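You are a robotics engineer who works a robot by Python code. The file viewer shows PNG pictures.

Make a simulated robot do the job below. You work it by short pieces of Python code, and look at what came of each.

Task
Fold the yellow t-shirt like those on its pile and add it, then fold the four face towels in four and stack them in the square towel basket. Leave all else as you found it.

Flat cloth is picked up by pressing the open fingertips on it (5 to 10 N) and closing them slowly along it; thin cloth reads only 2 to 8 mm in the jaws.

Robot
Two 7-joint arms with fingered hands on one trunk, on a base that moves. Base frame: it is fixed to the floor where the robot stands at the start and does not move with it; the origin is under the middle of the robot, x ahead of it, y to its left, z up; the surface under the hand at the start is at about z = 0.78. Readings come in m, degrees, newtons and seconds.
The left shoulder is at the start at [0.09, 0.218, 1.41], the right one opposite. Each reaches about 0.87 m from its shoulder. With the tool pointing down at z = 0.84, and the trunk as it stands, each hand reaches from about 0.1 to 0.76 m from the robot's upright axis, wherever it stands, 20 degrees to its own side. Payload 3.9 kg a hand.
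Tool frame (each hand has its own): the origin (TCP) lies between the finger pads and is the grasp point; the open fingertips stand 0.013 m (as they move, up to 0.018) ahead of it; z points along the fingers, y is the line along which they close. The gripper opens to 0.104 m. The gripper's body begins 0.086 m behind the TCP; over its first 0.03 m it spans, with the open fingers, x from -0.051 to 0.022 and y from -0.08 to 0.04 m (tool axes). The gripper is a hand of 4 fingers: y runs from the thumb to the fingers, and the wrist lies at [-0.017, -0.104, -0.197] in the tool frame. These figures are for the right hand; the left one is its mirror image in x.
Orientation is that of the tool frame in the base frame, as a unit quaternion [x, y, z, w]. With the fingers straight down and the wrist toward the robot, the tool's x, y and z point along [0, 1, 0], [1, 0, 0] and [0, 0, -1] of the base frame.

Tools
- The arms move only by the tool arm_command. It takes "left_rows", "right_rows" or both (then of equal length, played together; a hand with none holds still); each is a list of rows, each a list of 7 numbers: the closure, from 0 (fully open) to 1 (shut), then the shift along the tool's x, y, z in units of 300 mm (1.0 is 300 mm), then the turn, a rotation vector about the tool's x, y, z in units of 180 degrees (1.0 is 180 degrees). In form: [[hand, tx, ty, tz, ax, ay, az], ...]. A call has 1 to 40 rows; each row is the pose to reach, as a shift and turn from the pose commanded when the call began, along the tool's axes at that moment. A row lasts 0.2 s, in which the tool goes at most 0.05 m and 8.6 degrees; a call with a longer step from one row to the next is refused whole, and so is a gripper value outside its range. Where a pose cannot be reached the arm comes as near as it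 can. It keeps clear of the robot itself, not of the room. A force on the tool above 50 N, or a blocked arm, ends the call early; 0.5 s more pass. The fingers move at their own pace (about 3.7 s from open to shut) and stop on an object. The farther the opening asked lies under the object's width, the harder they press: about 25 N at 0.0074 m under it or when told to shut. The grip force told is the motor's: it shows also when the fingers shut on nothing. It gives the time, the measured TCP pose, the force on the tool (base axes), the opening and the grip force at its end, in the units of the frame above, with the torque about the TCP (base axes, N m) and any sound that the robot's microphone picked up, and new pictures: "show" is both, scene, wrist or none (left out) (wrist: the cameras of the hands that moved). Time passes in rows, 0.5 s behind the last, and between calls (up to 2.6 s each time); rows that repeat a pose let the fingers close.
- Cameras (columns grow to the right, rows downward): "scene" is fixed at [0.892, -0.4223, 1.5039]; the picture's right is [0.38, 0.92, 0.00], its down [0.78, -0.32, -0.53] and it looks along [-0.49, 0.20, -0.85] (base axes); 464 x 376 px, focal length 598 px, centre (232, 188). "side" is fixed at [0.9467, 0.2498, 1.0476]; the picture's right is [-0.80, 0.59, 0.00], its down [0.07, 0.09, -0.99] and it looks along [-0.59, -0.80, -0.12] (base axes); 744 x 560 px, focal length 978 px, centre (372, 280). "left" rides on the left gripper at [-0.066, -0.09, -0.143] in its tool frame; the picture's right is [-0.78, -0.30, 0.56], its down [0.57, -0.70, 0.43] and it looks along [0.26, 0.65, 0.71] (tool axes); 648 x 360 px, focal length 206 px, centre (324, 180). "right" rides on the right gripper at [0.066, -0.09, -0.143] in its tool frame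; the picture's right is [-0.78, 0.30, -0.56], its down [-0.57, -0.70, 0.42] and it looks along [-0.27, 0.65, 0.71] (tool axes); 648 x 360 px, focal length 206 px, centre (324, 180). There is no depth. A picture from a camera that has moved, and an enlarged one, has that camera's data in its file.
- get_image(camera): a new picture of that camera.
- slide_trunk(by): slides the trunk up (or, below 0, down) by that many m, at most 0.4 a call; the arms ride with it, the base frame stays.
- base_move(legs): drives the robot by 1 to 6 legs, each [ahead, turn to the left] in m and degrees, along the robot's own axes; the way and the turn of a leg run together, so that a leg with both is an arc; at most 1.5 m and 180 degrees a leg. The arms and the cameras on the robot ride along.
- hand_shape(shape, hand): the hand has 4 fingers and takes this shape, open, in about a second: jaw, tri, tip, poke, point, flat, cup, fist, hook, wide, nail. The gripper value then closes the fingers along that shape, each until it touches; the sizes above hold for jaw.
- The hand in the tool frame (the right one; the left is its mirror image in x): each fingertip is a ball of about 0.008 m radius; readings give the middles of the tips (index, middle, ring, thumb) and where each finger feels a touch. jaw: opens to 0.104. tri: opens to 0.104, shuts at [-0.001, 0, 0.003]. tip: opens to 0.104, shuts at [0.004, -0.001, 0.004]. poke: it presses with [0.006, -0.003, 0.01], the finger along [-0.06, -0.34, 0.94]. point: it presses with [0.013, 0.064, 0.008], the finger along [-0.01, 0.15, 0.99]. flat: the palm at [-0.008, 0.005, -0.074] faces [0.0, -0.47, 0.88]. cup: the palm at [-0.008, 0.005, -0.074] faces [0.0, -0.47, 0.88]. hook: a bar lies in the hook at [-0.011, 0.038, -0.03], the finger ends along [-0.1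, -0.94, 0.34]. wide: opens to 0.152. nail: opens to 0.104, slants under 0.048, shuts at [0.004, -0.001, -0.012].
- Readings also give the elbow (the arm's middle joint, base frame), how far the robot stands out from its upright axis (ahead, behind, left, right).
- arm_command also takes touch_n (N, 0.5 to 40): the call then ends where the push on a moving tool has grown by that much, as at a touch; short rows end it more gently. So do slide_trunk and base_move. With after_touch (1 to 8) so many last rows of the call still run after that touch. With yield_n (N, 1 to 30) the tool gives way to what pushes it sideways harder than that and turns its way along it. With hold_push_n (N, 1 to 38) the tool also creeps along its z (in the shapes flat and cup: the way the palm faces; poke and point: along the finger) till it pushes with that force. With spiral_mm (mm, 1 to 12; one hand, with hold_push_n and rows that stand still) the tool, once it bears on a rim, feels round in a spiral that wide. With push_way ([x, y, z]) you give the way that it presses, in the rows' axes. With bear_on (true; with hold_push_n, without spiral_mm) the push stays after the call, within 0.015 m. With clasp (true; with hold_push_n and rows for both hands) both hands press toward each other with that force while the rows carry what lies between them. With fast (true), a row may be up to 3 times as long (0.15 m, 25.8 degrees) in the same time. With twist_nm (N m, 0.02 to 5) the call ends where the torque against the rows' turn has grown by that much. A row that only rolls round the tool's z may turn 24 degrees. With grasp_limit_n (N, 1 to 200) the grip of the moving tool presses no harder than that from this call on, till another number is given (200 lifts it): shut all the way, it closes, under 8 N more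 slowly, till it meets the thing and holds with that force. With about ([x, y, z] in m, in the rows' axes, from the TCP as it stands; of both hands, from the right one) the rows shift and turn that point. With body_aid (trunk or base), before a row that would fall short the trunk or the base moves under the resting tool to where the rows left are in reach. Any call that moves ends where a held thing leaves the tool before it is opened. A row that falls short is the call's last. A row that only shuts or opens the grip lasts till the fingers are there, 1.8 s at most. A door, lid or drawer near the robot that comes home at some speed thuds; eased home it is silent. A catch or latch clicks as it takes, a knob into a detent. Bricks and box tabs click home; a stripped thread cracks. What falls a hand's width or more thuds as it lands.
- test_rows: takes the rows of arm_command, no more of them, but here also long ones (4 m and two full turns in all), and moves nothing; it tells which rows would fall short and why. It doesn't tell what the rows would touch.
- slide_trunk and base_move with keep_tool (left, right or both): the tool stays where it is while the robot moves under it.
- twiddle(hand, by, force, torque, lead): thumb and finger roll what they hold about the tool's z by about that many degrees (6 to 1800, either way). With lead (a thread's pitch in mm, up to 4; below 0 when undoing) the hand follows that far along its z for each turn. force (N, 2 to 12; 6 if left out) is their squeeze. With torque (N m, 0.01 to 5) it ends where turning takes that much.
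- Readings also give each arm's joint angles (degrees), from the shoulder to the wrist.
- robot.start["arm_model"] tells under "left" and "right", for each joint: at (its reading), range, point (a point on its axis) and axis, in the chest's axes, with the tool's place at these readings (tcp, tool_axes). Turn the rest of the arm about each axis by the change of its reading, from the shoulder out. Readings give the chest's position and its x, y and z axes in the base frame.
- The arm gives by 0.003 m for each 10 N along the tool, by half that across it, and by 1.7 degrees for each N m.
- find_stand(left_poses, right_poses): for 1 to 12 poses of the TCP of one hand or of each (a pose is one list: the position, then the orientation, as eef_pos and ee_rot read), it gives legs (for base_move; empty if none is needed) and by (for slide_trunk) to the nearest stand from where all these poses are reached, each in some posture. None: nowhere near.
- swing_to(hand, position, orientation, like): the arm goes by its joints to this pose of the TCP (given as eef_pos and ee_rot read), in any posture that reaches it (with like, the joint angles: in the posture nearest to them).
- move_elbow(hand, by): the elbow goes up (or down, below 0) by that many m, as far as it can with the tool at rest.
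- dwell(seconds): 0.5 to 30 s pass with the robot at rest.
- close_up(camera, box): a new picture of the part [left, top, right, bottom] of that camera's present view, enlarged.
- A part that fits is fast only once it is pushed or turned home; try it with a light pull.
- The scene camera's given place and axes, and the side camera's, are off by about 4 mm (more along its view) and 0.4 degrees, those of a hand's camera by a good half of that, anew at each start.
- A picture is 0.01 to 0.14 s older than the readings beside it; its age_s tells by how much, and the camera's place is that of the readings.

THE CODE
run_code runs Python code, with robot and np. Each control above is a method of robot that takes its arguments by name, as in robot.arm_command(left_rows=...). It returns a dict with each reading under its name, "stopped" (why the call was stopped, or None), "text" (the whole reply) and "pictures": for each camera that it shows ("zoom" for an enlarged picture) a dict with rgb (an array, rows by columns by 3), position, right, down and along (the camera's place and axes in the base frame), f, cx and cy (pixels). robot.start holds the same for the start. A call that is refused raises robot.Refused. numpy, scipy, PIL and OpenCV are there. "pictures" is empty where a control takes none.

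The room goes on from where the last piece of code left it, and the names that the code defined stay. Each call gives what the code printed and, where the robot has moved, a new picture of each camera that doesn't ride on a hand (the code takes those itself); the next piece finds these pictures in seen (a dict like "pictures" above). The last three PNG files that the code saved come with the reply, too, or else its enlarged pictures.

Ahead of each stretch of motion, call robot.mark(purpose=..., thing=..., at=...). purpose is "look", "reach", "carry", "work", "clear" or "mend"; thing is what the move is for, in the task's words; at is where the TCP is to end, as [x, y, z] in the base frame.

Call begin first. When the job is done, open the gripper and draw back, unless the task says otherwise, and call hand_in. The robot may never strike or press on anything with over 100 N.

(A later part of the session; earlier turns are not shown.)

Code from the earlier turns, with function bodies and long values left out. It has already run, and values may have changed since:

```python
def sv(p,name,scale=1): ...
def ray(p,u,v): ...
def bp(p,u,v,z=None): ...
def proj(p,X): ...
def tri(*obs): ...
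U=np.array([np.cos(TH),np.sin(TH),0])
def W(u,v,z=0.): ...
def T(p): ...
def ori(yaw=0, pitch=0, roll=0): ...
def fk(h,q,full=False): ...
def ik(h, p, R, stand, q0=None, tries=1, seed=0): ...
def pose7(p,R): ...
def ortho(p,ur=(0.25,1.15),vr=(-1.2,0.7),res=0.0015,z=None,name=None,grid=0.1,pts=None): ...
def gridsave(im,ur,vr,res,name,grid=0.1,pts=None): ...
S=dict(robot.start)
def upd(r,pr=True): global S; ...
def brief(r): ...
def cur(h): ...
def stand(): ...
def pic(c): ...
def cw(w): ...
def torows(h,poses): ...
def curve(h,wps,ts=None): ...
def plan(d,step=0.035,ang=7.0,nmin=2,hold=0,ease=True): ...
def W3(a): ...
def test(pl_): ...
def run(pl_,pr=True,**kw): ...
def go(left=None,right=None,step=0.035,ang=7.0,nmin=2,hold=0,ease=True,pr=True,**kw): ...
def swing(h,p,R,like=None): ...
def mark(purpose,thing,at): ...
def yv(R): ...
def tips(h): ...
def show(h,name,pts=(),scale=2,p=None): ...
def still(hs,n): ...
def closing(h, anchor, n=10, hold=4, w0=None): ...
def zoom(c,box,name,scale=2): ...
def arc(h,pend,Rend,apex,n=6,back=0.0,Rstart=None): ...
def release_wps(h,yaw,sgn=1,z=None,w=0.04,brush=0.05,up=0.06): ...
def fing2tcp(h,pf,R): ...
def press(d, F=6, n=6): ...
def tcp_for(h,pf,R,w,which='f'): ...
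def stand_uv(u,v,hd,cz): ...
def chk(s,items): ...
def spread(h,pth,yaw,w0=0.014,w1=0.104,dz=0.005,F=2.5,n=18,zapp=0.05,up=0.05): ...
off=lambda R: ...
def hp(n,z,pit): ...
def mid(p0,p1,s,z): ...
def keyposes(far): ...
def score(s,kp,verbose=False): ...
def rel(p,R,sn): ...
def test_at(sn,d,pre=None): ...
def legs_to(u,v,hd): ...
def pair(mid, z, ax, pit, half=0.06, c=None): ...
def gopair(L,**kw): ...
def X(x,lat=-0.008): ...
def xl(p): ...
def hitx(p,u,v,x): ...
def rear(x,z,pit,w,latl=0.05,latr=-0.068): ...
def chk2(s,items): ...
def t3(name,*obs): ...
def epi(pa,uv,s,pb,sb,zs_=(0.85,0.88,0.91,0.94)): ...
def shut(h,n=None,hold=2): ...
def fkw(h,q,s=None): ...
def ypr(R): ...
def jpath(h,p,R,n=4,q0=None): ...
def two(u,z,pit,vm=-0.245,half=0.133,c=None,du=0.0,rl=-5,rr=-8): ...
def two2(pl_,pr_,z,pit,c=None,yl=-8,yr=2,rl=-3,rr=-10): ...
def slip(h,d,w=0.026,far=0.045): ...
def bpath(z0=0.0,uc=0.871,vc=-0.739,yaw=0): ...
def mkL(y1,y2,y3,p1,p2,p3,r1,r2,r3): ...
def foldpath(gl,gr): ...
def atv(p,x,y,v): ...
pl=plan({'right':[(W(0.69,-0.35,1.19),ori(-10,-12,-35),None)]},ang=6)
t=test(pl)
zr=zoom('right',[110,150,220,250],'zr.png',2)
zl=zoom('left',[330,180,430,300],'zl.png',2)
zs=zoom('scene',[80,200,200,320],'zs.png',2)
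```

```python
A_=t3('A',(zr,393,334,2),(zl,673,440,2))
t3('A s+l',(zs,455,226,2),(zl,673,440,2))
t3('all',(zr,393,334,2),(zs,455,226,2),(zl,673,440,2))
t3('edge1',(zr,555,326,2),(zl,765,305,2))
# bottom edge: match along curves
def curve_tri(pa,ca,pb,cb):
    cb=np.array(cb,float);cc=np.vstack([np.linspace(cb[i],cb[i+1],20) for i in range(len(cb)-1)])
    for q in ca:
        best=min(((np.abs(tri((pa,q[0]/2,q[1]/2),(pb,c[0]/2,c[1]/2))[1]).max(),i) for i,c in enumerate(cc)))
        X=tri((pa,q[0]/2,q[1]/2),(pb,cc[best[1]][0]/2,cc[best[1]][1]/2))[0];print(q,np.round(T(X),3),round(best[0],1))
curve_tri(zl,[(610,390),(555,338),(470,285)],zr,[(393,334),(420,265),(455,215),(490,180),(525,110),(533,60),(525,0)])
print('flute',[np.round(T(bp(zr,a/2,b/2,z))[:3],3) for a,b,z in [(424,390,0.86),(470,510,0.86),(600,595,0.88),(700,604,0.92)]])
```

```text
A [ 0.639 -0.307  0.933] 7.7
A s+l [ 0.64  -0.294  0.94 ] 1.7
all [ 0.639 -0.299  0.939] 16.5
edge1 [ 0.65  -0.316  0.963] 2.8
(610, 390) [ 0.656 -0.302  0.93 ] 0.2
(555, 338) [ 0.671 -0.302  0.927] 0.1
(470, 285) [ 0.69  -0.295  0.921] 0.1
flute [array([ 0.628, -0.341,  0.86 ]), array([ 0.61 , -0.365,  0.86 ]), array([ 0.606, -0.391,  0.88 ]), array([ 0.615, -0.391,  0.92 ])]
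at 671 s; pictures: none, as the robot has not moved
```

```python
print(cur('right')[0], S['right_joint angles'])
A0=np.array([0.639,-0.300,0.936]);Rp=np.array([0.69,-0.35,1.19])
def rotz(v,a): c,s=np.cos(np.radians(a)),np.sin(np.radians(a));return np.array([c*v[0]-s*v[1],s*v[0]+c*v[1],v[2]])
side=np.array([0.33,-0.27,0.9]);bot=np.array([0.96,0.2,-0.18])
def cand(dy,Rn,lyaw,lp=12,lr=-74):
    Rn=np.array(Rn);tg=Rn+rotz(A0+0.016*side+0.016*bot-Rp,dy);Rg=ori(lyaw,lp,lr);zz=T(Rg.apply([0,0,1]));pre=tg-0.05*zz
    L=[((W(*( (np.array([0.675,-0.205,0.965])+pre)/2+np.array([-0.035,0.05,0.005]))),ori((lyaw-12)/2,lp/2,-72),None),(W(*((Rn+Rp)/2)),ori(-10+dy/2,-12,-35),None)),
       ((W(*pre),Rg,cw(0.036)),(W(*Rn),ori(-10+dy,-12,-35),None)),
       ((W(*tg),Rg,cw(0.036)),(W(*Rn),ori(-10+dy,-12,-35),None))]
    return L,tg
for dy,Rn,ly in [(0,(0.69,-0.35,1.19),95),(0,(0.69,-0.35,1.19),80),(-20,(0.69,-0.35,1.19),72),(-20,(0.70,-0.28,1.19),72),(-10,(0.70,-0.26,1.19),82),(-35,(0.69,-0.33,1.19),58)]:
    print(dy,Rn,ly,end=' ');L,tg=cand(dy,Rn,ly);pl,ok=gopair(L,step=0.028,ang=7)
```

```text
[ 0.6184 -0.4651  1.1903] [114.3, 32.7, -100.4, 84.4, 86.9, -95.8, 63.8]
0 (0.69, -0.35, 1.19) 95 19 left hand would fall short: row 17, 18, 19 (row 17: the arm would meet the robot's body; short by 0.005 m and 5.0 degrees; another posture of the arm reaches the last pose; with body_aid the robot looks for a place from which the rows are in reach)
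0 (0.69, -0.35, 1.19) 80 16 every row is in reach
-20 (0.69, -0.35, 1.19) 72 15 every row is in reach
-20 (0.7, -0.28, 1.19) 72 15 every row is in reach
-10 (0.7, -0.26, 1.19) 82 17 every row is in reach
-35 (0.69, -0.33, 1.19) 58 13 every row is in reach
at 671 s; pictures: scene, side
```

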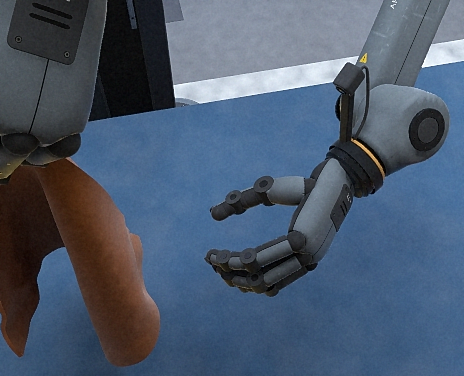

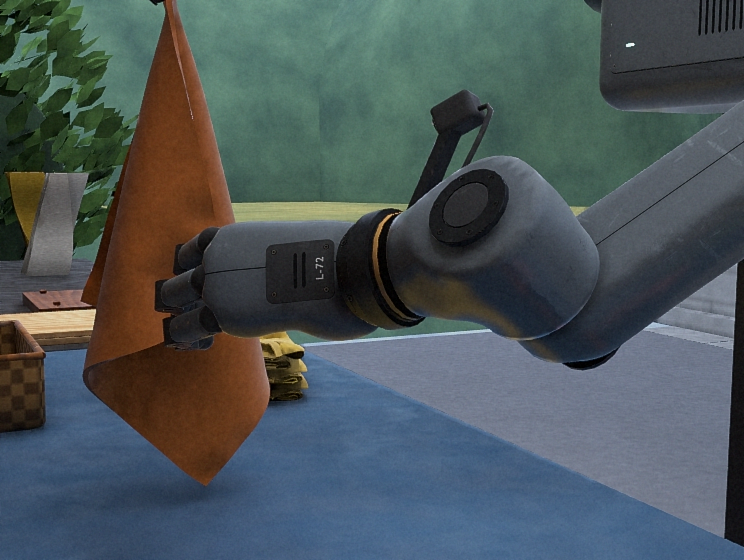

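```python
L,tg=cand(0,(0.69,-0.35,1.19),85)
mark('reach','orange face towel',W(*tg))
pl=plan({'left':[L[0][0],L[1][0]]},step=0.028,ang=7,hold=1)
t=test({'left':pl['left']+[(L[2][0][0],L[2][0][1],0.6)]});print(len(pl['left']),t[:200])
if t.startswith('every'):
    r=run(pl)
    zs=zoom('scene',[40,130,240,330],'zs.png',2)
    zr=zoom('right',[60,150,220,290],'zr.png',2)
    zl=zoom('left',[270,140,450,320],'zl.png',2)
```

```text
16 left hand would fall short: row 17 (row 17: the arm would meet the robot's body; short by 0.015 m and 0.0 degrees; another posture of the arm reaches the last pose; with body_aid the robot looks for a
at 671 s; pictures: scene, side
```

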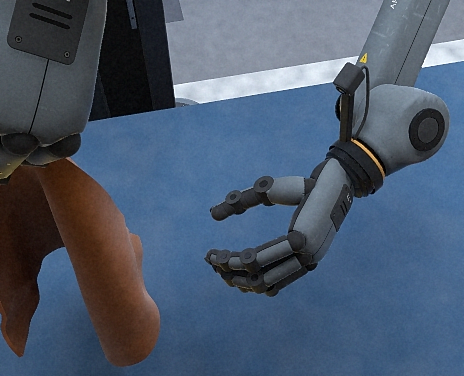

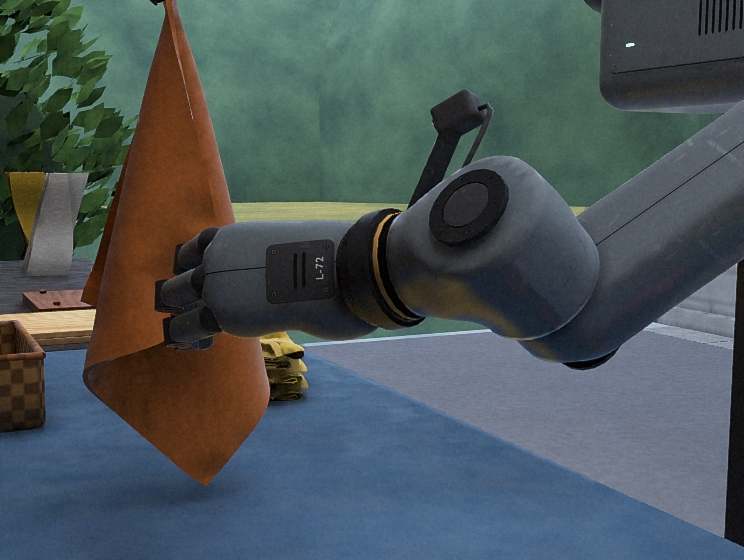

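```python
L,tg=cand(-15,(0.69,-0.31,1.19),76)
Lx=L+[((L[2][0][0]+W(0.01,-0.02,0),L[2][0][1],None),L[2][1])]
plx,ok=gopair(Lx,step=0.028,ang=7)
pl,ok2=gopair(L[:2],step=0.028,ang=7,hold=1)
print(np.round(tg,3))
if ok and ok2:
    mark('reach','orange face towel',W(*tg))
    r=run(pl)
```

```text
17 every row is in reach
15 every row is in reach
[ 0.673 -0.255  0.948]
t=675.3 stop=None
 l uvz=[ 0.6259 -0.2465  0.9607] F=[-0.5  0.2 -0.5] w=0.0364 g=0.0 q=[ -5   0 -40  86 -91 -64 166]
 r uvz=[ 0.6898 -0.3092  1.1904] F=[ 0.6 -0.7  0.2] w=0.0000 g=25.4 q=[ 114   19 -100   64   94 -104   70]
at 675 s; pictures: scene, side
```

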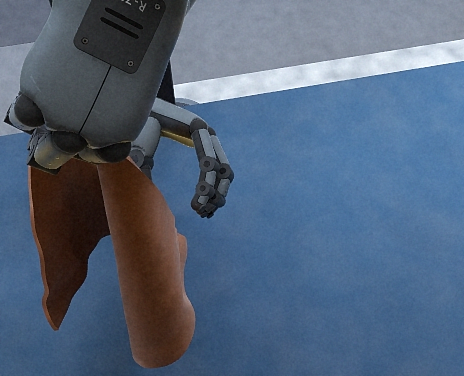

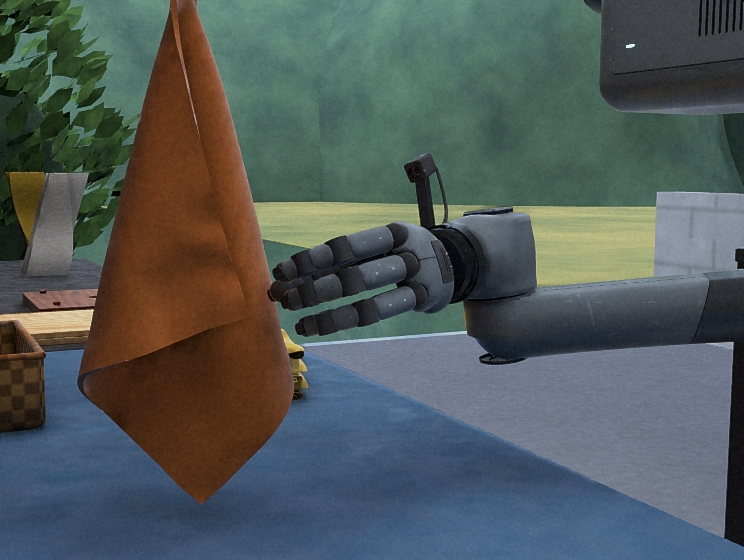

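```python
zs=zoom('scene',[60,130,260,330],'zs.png',2)
zr=zoom('right',[60,150,220,290],'zr.png',2)
zl=zoom('left',[270,140,450,320],'zl.png',2)
```

```text
at 677 s; pictures: zs.png, zr.png, zl.png
```

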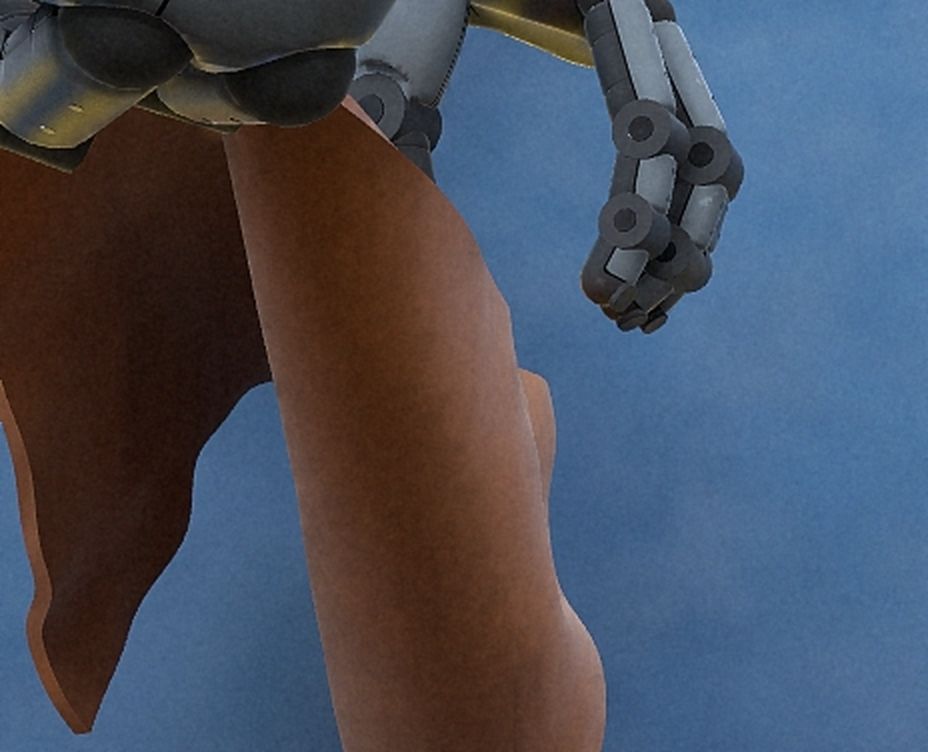

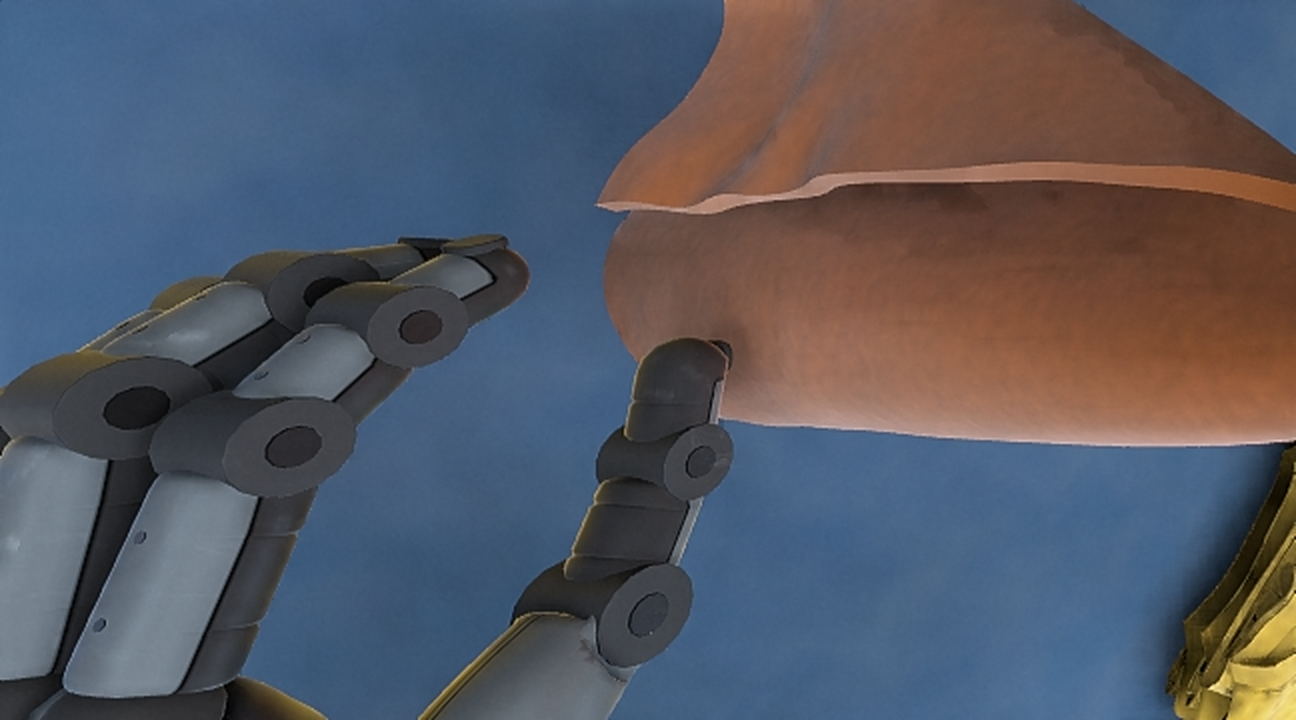

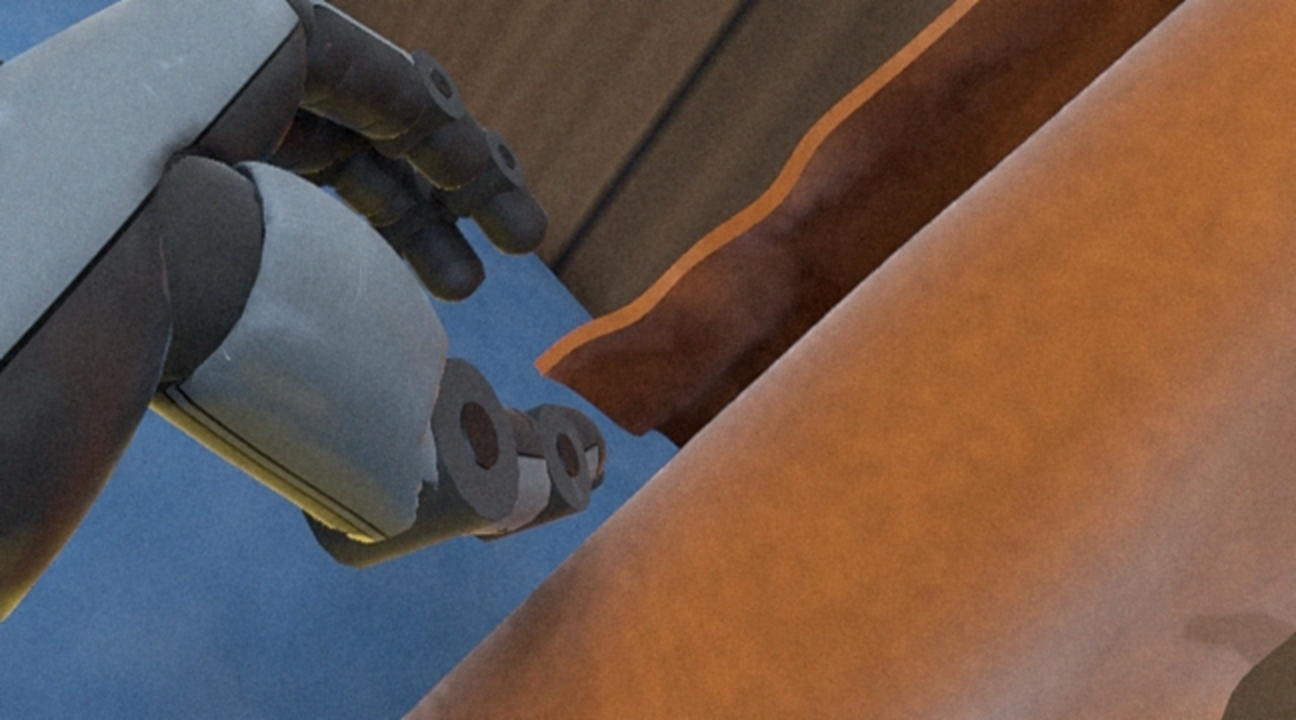

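```python
tl=tips('left');print([np.round(proj(zr,t)[0]*2) for t in tl])
off=(np.array([492,278])+np.array([680,382]))/2-(proj(zr,tl[0])[0]+proj(zr,tl[3])[0]);print(off)
A_=t3('A',(zr,598-off[0],205-off[1],2),(zl,538,368,2))
E_=t3('edge',(zr,705-off[0],205-off[1],2),(zl,635,312,2))
p,R=cur('left');print('A tool',np.round(R.inv().apply(A_-p),4),'E tool',np.round(R.inv().apply(E_-p),4))
```

```text
[array([462., 287.]), array([407., 285.]), array([329., 301.]), array([673., 383.])]
[18.40055535 -4.87088924]
A [ 0.656 -0.243  0.941] 0.2
edge [ 0.664 -0.253  0.968] 3.5
A tool [0.0129 0.0062 0.0334] E tool [-0.017   0.0043  0.035 ]
at 677 s; pictures: none, as the robot has not moved
```

```python
p,R=cur('left');tgL=p+R.apply([-0.005,0.005,0.051])
pl=plan({'left':[(tgL,R,cw(0.028))]},step=0.018)
c0=cw(0.028)
pl['left']+=[(tgL,R,c0+(1-c0)*i/5) for i in range(1,6)]+[(tgL,R,1.0)]*2
t=test(pl);print(t[:100])
if t.startswith('every'):
    r=run(pl)
    zr=zoom('right',[60,150,220,290],'zr.png',2)
    zl=zoom('left',[270,160,400,290],'zl.png',2)
    print(r['left_fingertips'])
```

```text
every row is in reach
left fingertips at the last pose, as now bent (base frame): [[0.637, -0.346, 0
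t=681.2 stop=None
 l uvz=[ 0.676  -0.2519  0.9527] F=[-0.4  0.1 -0.2] w=0.0047 g=25.1 q=[  6   0 -40  76 -84 -66 169]
 r uvz=[ 0.69   -0.3094  1.1903] F=[ 0.6 -0.8  0.1] w=0.0000 g=24.8 q=[ 114   19 -100   64   94 -104   70]
[[-0.0076, 0.0102, 0.0031], [0.0112, 0.0097, 0.0029], [0.0296, 0.005, 0.0009], [-0.0001, -0.0043, 0.0006]]
at 682 s; pictures: scene, side, zr.png, zl.png
```

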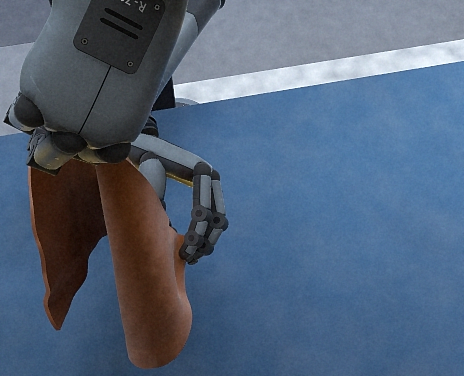

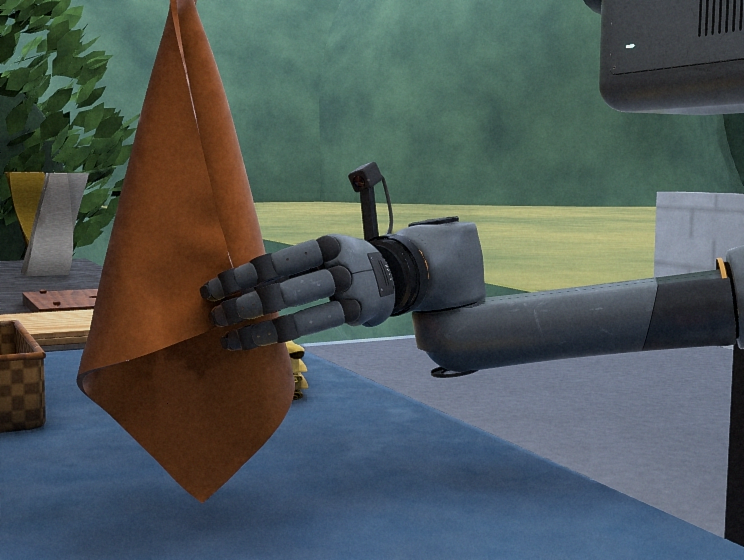

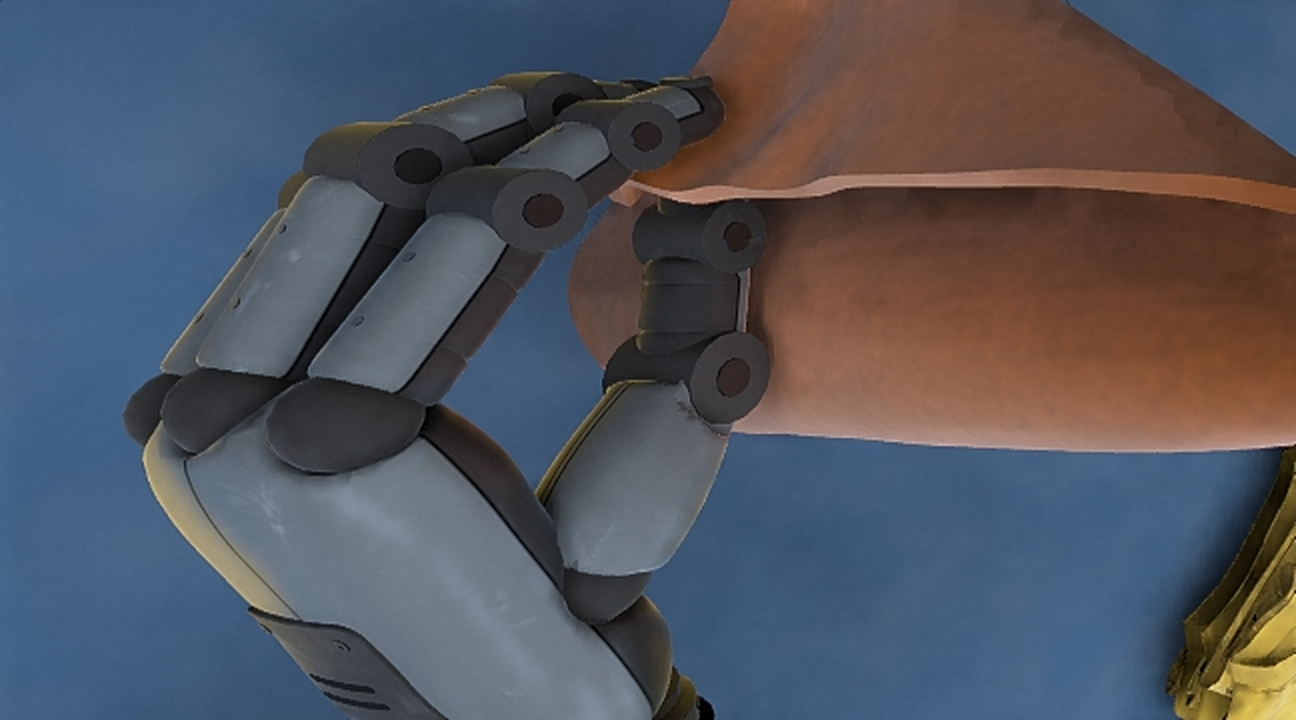

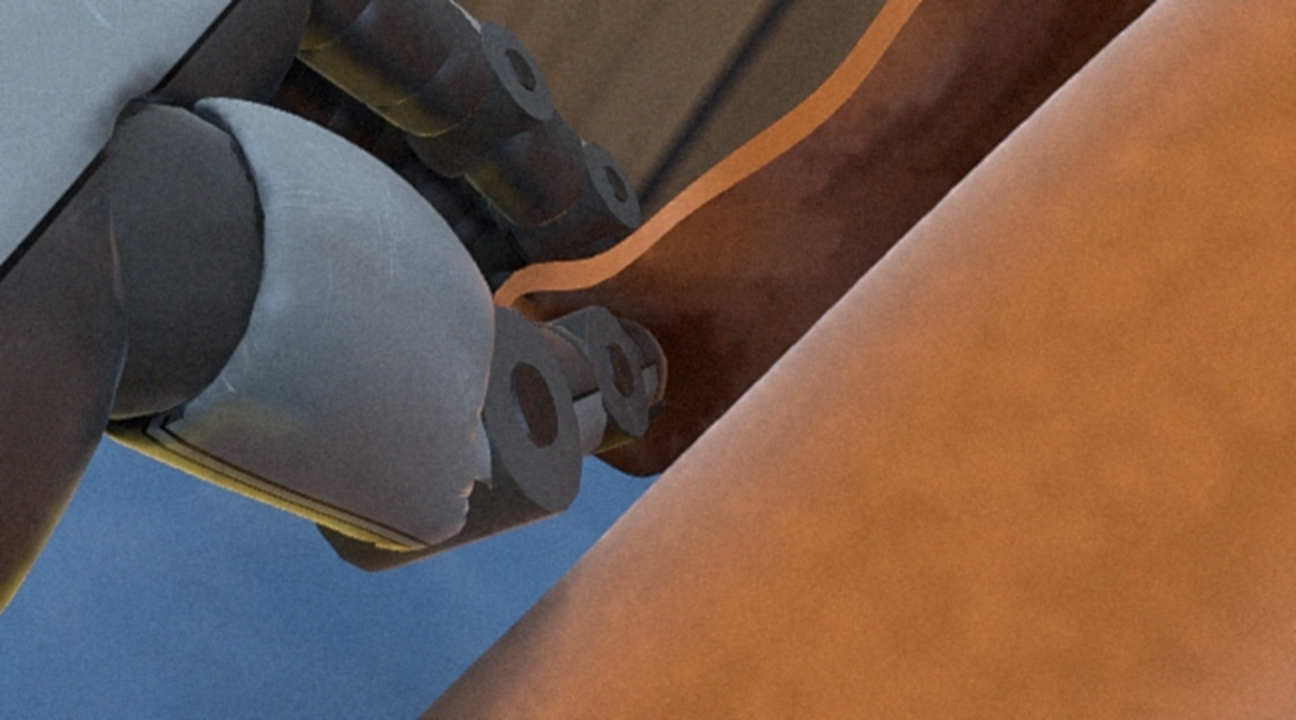

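```python
mark('work','orange face towel',W(0.71,-0.12,1.09))
L=[((W(0.675,-0.195,0.985),ori(45,10,-66),None),(W(0.695,-0.335,1.165),ori(-15,-4,-28),None)),
   ((W(0.695,-0.15,1.04),ori(14,10,-38),None),(W(0.705,-0.358,1.125),ori(-4,5,-18),None)),
   ((W(0.71,-0.118,1.09),ori(-6,12,-4),None),(W(0.715,-0.372,1.093),ori(6,12,-10),None))]
pl,ok=gopair(L,step=0.028,ang=7,hold=1)
print([round(float(np.linalg.norm(a[0]-b[0])),3) for a,b in zip(pl['left'],pl['right'])])
if ok:
    r=run(pl)
    pL=pic('left');pR=pic('right');sv(pL,'l.png',2);sv(pR,'r.png',2)
```

```text
17 every row is in reach
[0.242, 0.238, 0.234, 0.231, 0.229, 0.226, 0.224, 0.222, 0.222, 0.224, 0.227, 0.232, 0.238, 0.244, 0.251, 0.254, 0.254]
t=685.4 stop=None
 l uvz=[ 0.7098 -0.1171  1.0898] F=[-0.5 -0.2 -0.3] w=0.0025 g=25.0 q=[ 54  74 -61 119  39 -53  68]
 r uvz=[ 0.7145 -0.372   1.093 ] F=[0.1 0.1 0.2] w=0.0000 g=25.4 q=[ 104   57 -112  115   41  -59   95]
at 685 s; pictures: scene, side, l.png, r.png
```

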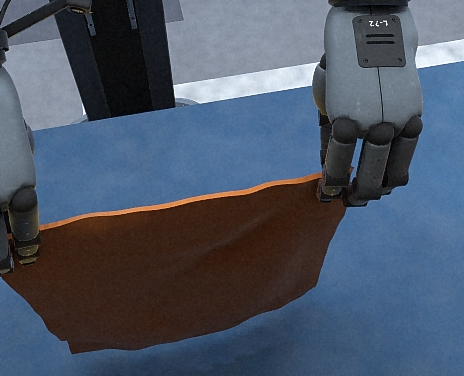

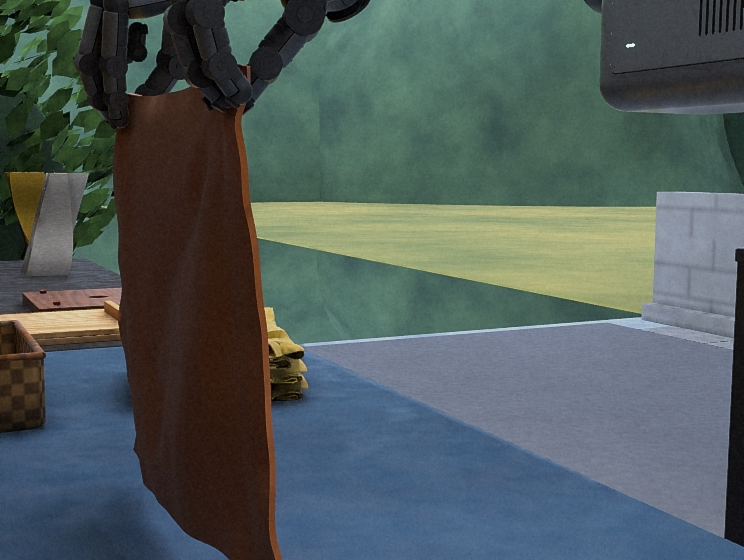

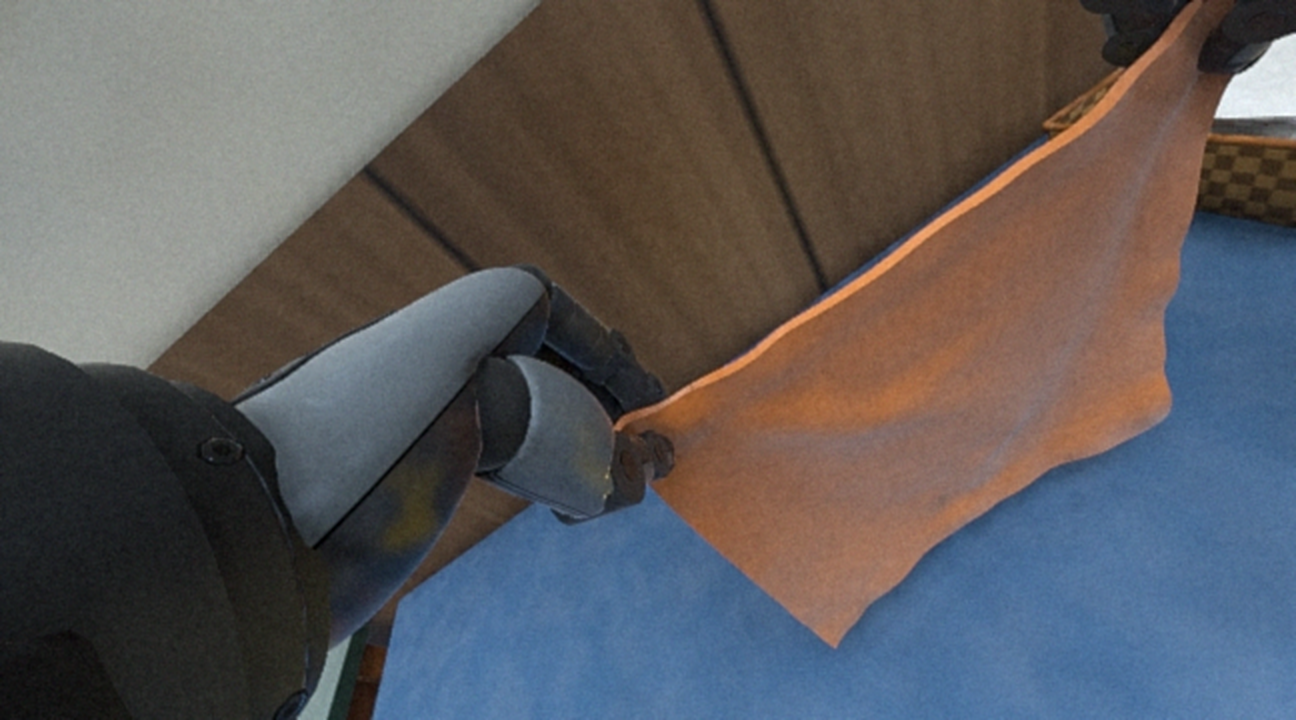

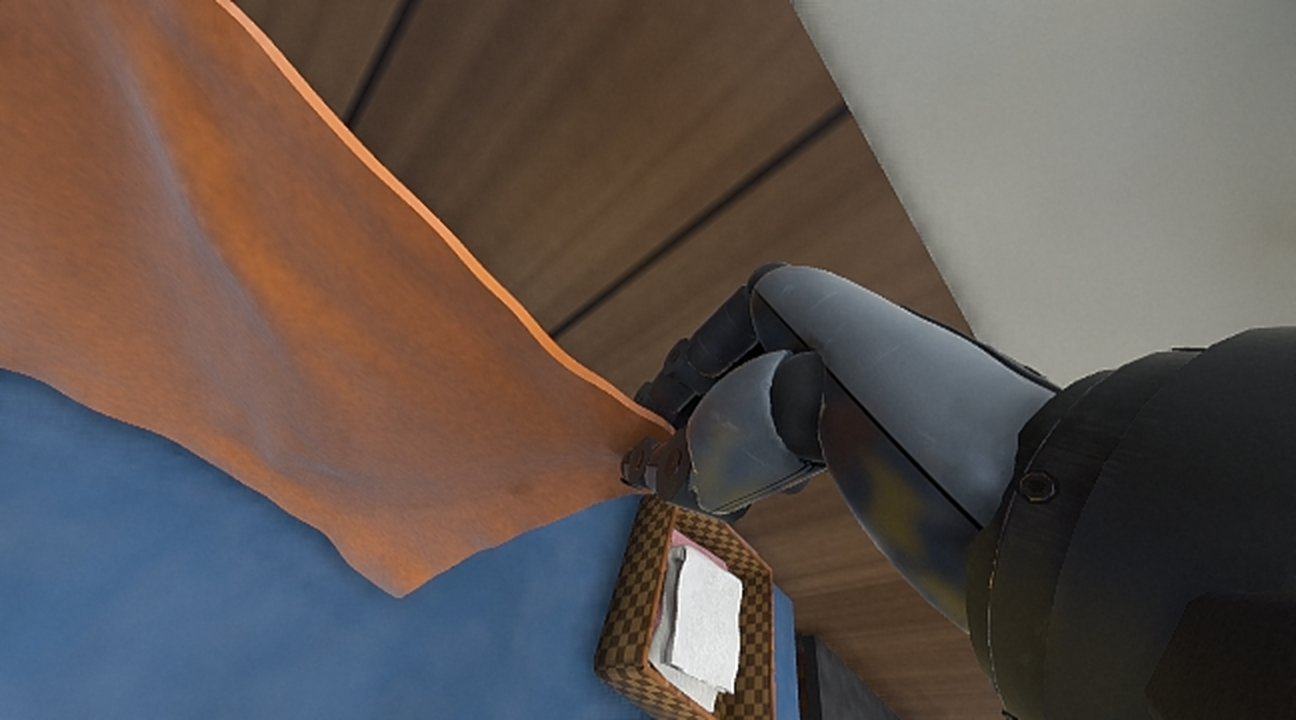

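```python
mark('work','orange face towel',W(0.555,-0.117,0.93))
h_=0.1285
pl,ok=gopair([two(0.697,1.062,15,half=h_),two(0.65,1.036,18,half=h_),two(0.597,0.974,15,half=h_),two(0.555,0.93,5,half=h_)],step=0.02,hold=1)
if ok:
    r=run(pl)
    pc=pic('scene');ortho(pc,(0.45,0.85),(-0.5,0.0),0.0005,0.781,'o.png',0.05)
    pL=pic('left');pR=pic('right');sv(pL,'l.png',2);sv(pR,'r.png',2)
```

```text
14 every row is in reach
t=688.6 stop=None
 l uvz=[ 0.5522 -0.1171  0.928 ] F=[-0.5 -0.1 -0.3] w=0.0025 g=25.1 q=[ 28  78 -68 132   9 -50  86]
 r uvz=[ 0.5564 -0.3728  0.9323] F=[0.  0.3 0.1] w=0.0000 g=25.0 q=[  88   54 -121  130   19  -70  116]
at 689 s; pictures: scene, side, o.png, l.png, r.png
```

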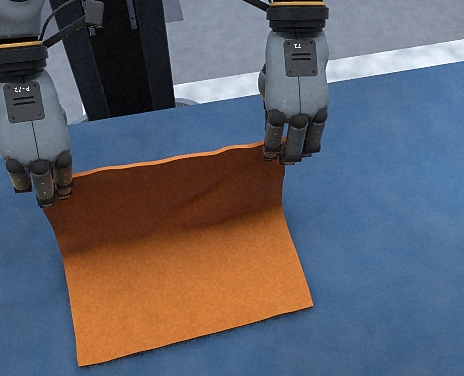

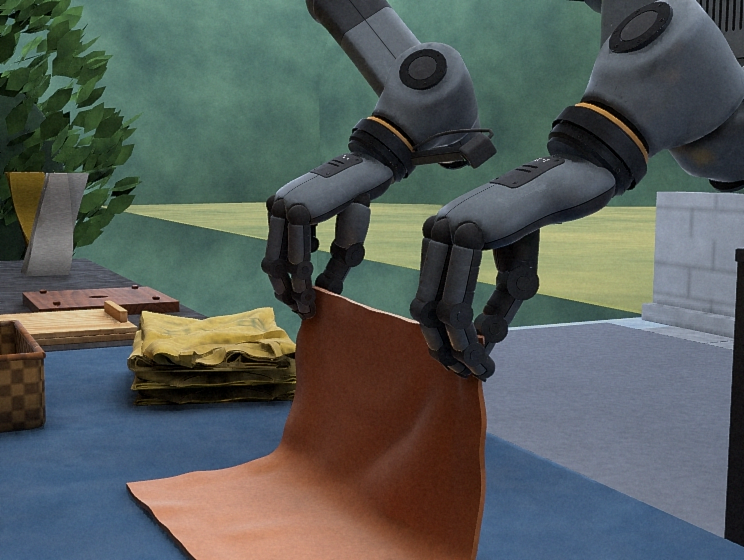

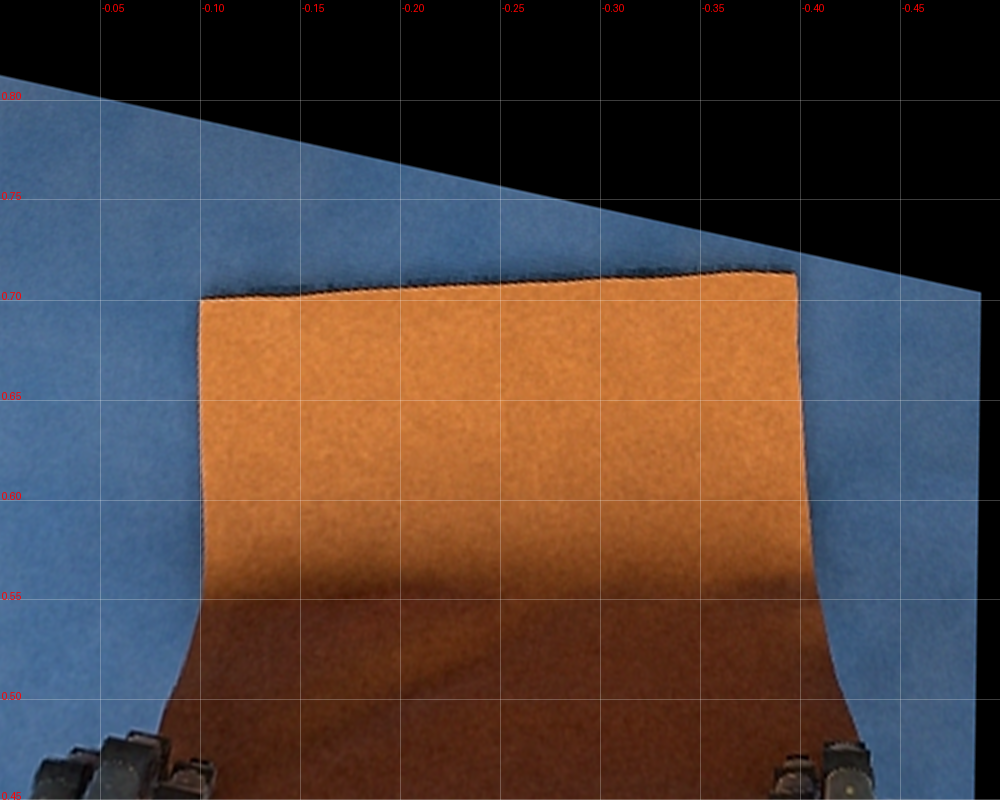

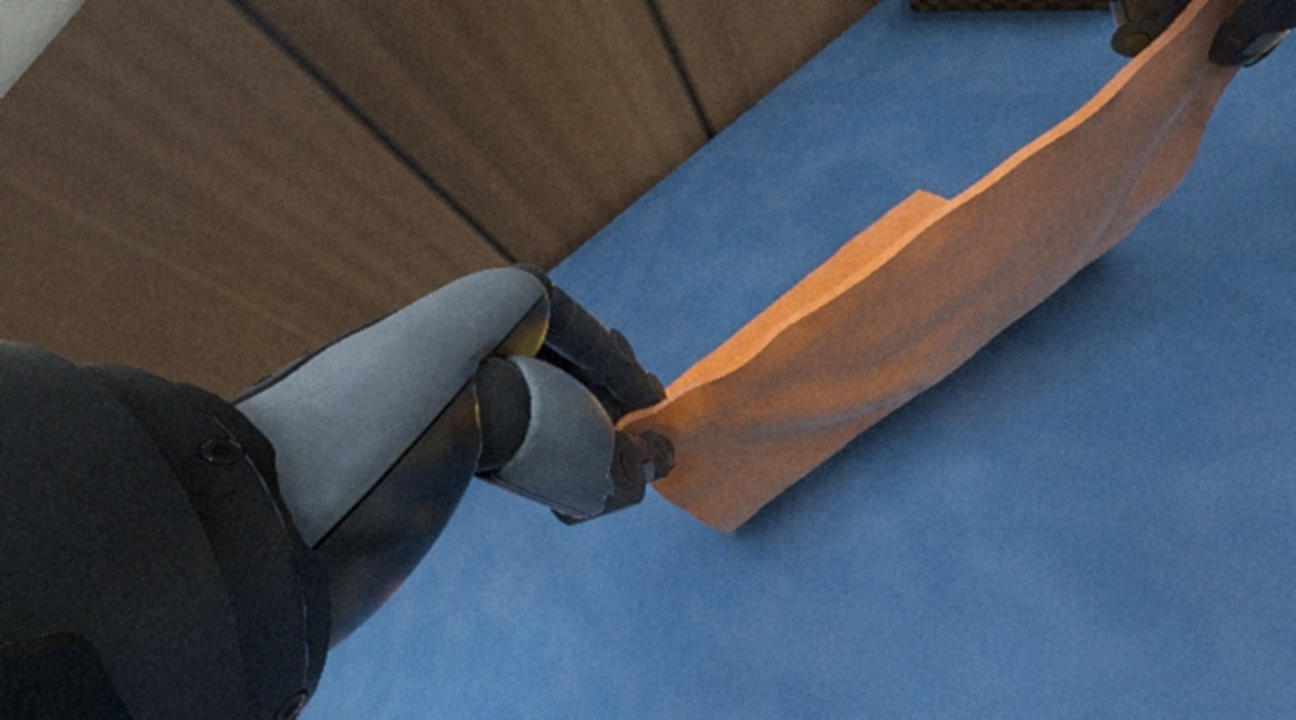

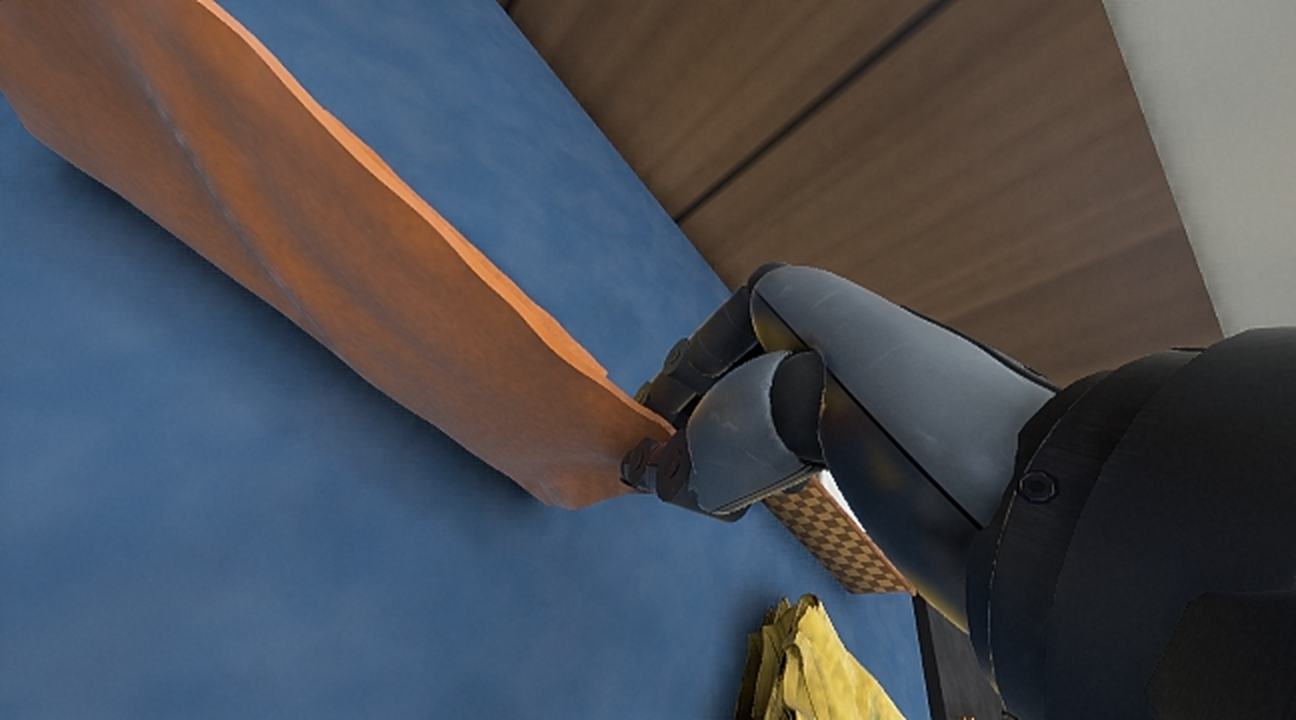

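```python
gl,gr=(0.667,-0.112),(0.680,-0.368)
mark('work','orange face towel',W(gl[0],gl[1],0.82))
def foldpath(gl,gr,yl=-8,yr=2):
    k=dict(yl=yl,yr=yr)
    return [two2((gl[0]-0.075,gl[1]-0.002),(gr[0]-0.076,gr[1]-0.002),0.915,-5,**k),two2((gl[0]-0.042,gl[1]-0.001),(gr[0]-0.042,gr[1]-0.001),0.89,-17,**k),two2((gl[0]-0.016,gl[1]),(gr[0]-0.016,gr[1]),0.853,-28,**k),two2(gl,gr,0.82,-35,**k)]
pl,ok=gopair(foldpath(gl,gr,-6,4),step=0.018,hold=1)
if ok:
    r=run(pl)
    pc=pic('scene');ortho(pc,(0.45,0.80),(-0.5,0.0),0.0005,0.787,'o.png',0.05)
    pL=pic('left');pR=pic('right')
    ortho(pL,(0.5,0.75),(-0.42,-0.05),0.0005,0.787,'ol.png',0.05)
    ortho(pR,(0.5,0.75),(-0.42,-0.05),0.0005,0.787,'or.png',0.05)
```

```text
12 every row is in reach
t=691.6 stop=None
 l uvz=[ 0.6674 -0.1121  0.8188] F=[-0.5 -0.8  0.1] w=0.0025 g=24.7 q=[ 57  39 -75  69  75 -66  37]
 r uvz=[ 0.6801 -0.3677  0.8218] F=[0.4 0.3 0.5] w=0.0000 g=25.2 q=[  78   19 -107   56   93  -59   45]
at 692 s; pictures: scene, side, o.png, ol.png, or.png
```

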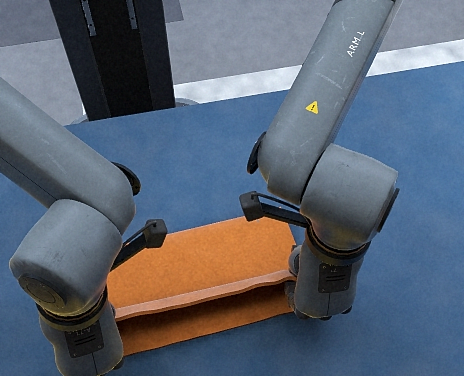

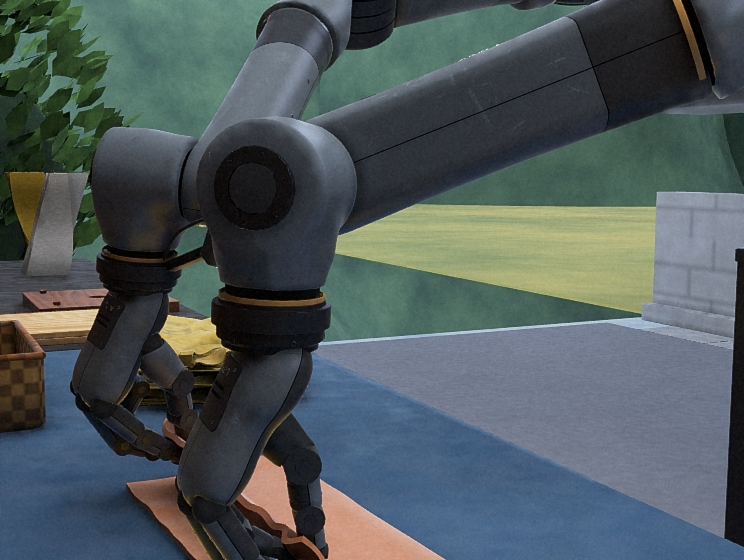

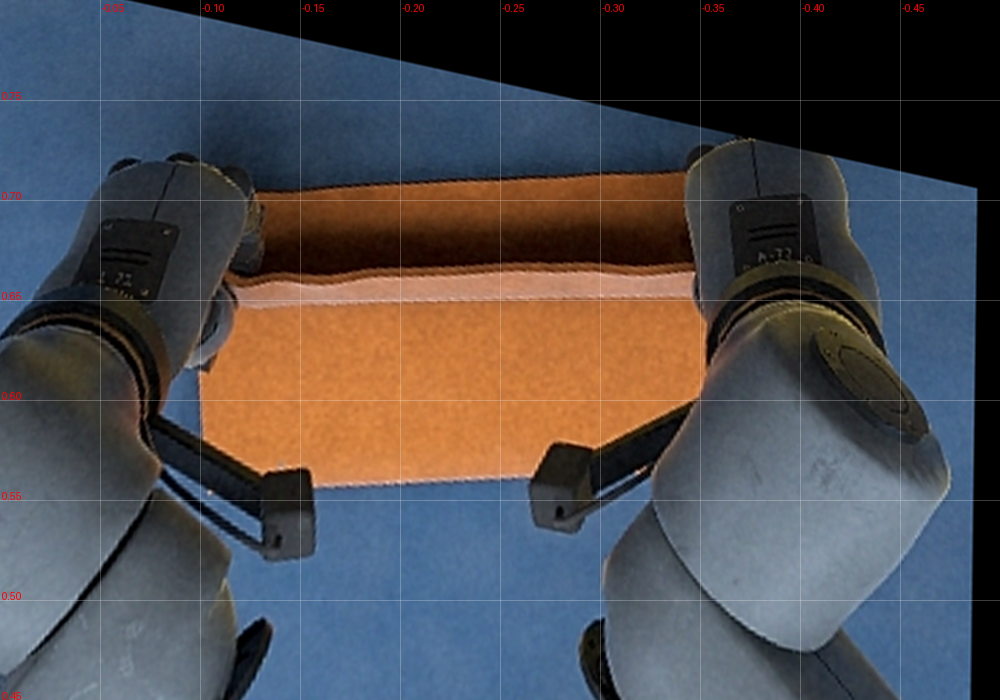

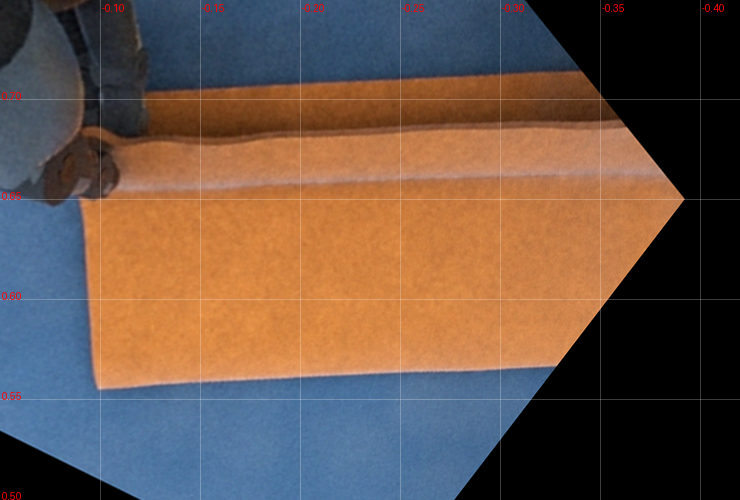

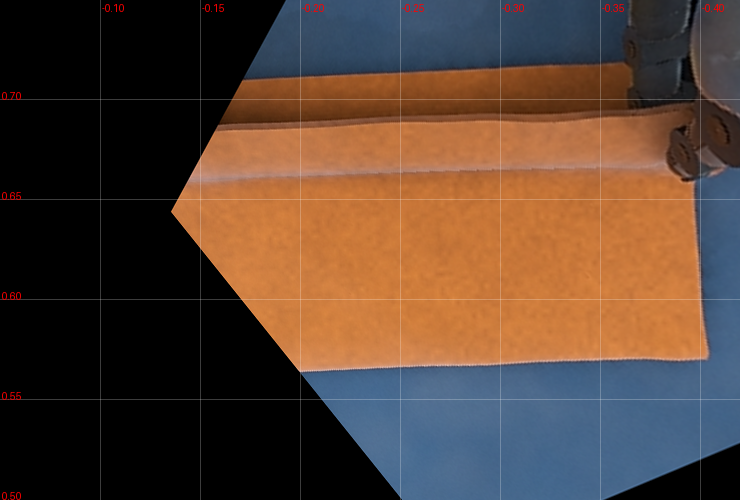

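```python
mark('clear','orange face towel',W(0.66,-0.38,0.96))
sl=slip('left',U);sr=slip('right',U)
pl=plan({'left':sl[:1],'right':sr[:1]},step=0.005,nmin=5)
r=run(pl,pr=False)
pl=plan({'left':[sl[1],(W(0.715,-0.09,0.89),ori(-8,-20,-10),None),(W(0.66,0.0,0.98),ori(-5,0,-10),cw(0.05))],
         'right':[sr[1],(W(0.73,-0.385,0.88),ori(15,-22,-8),None),(W(0.67,-0.38,0.96),ori(45,-5,-5),cw(0.05))]},step=0.028)
t=test(pl);print(len(pl['left']),t[:100])
if t.startswith('every'):
    r=run(pl)
    pc=pic('scene');ortho(pc,(0.45,0.80),(-0.5,0.0),0.0005,0.792,'o.png',0.05)
    pR=pic('right');ortho(pR,(0.45,0.80),(-0.5,0.0),0.0005,0.792,'or.png',0.05)
    pL=pic('left');ortho(pL,(0.45,0.80),(-0.5,0.0),0.0005,0.792,'ol.png',0.05)
```

```text
10 right hand would fall short: row 2 (row 2: the arm is stretched; short by 0.005 m and 0.0 degrees; a
at 694 s; pictures: scene, side
```

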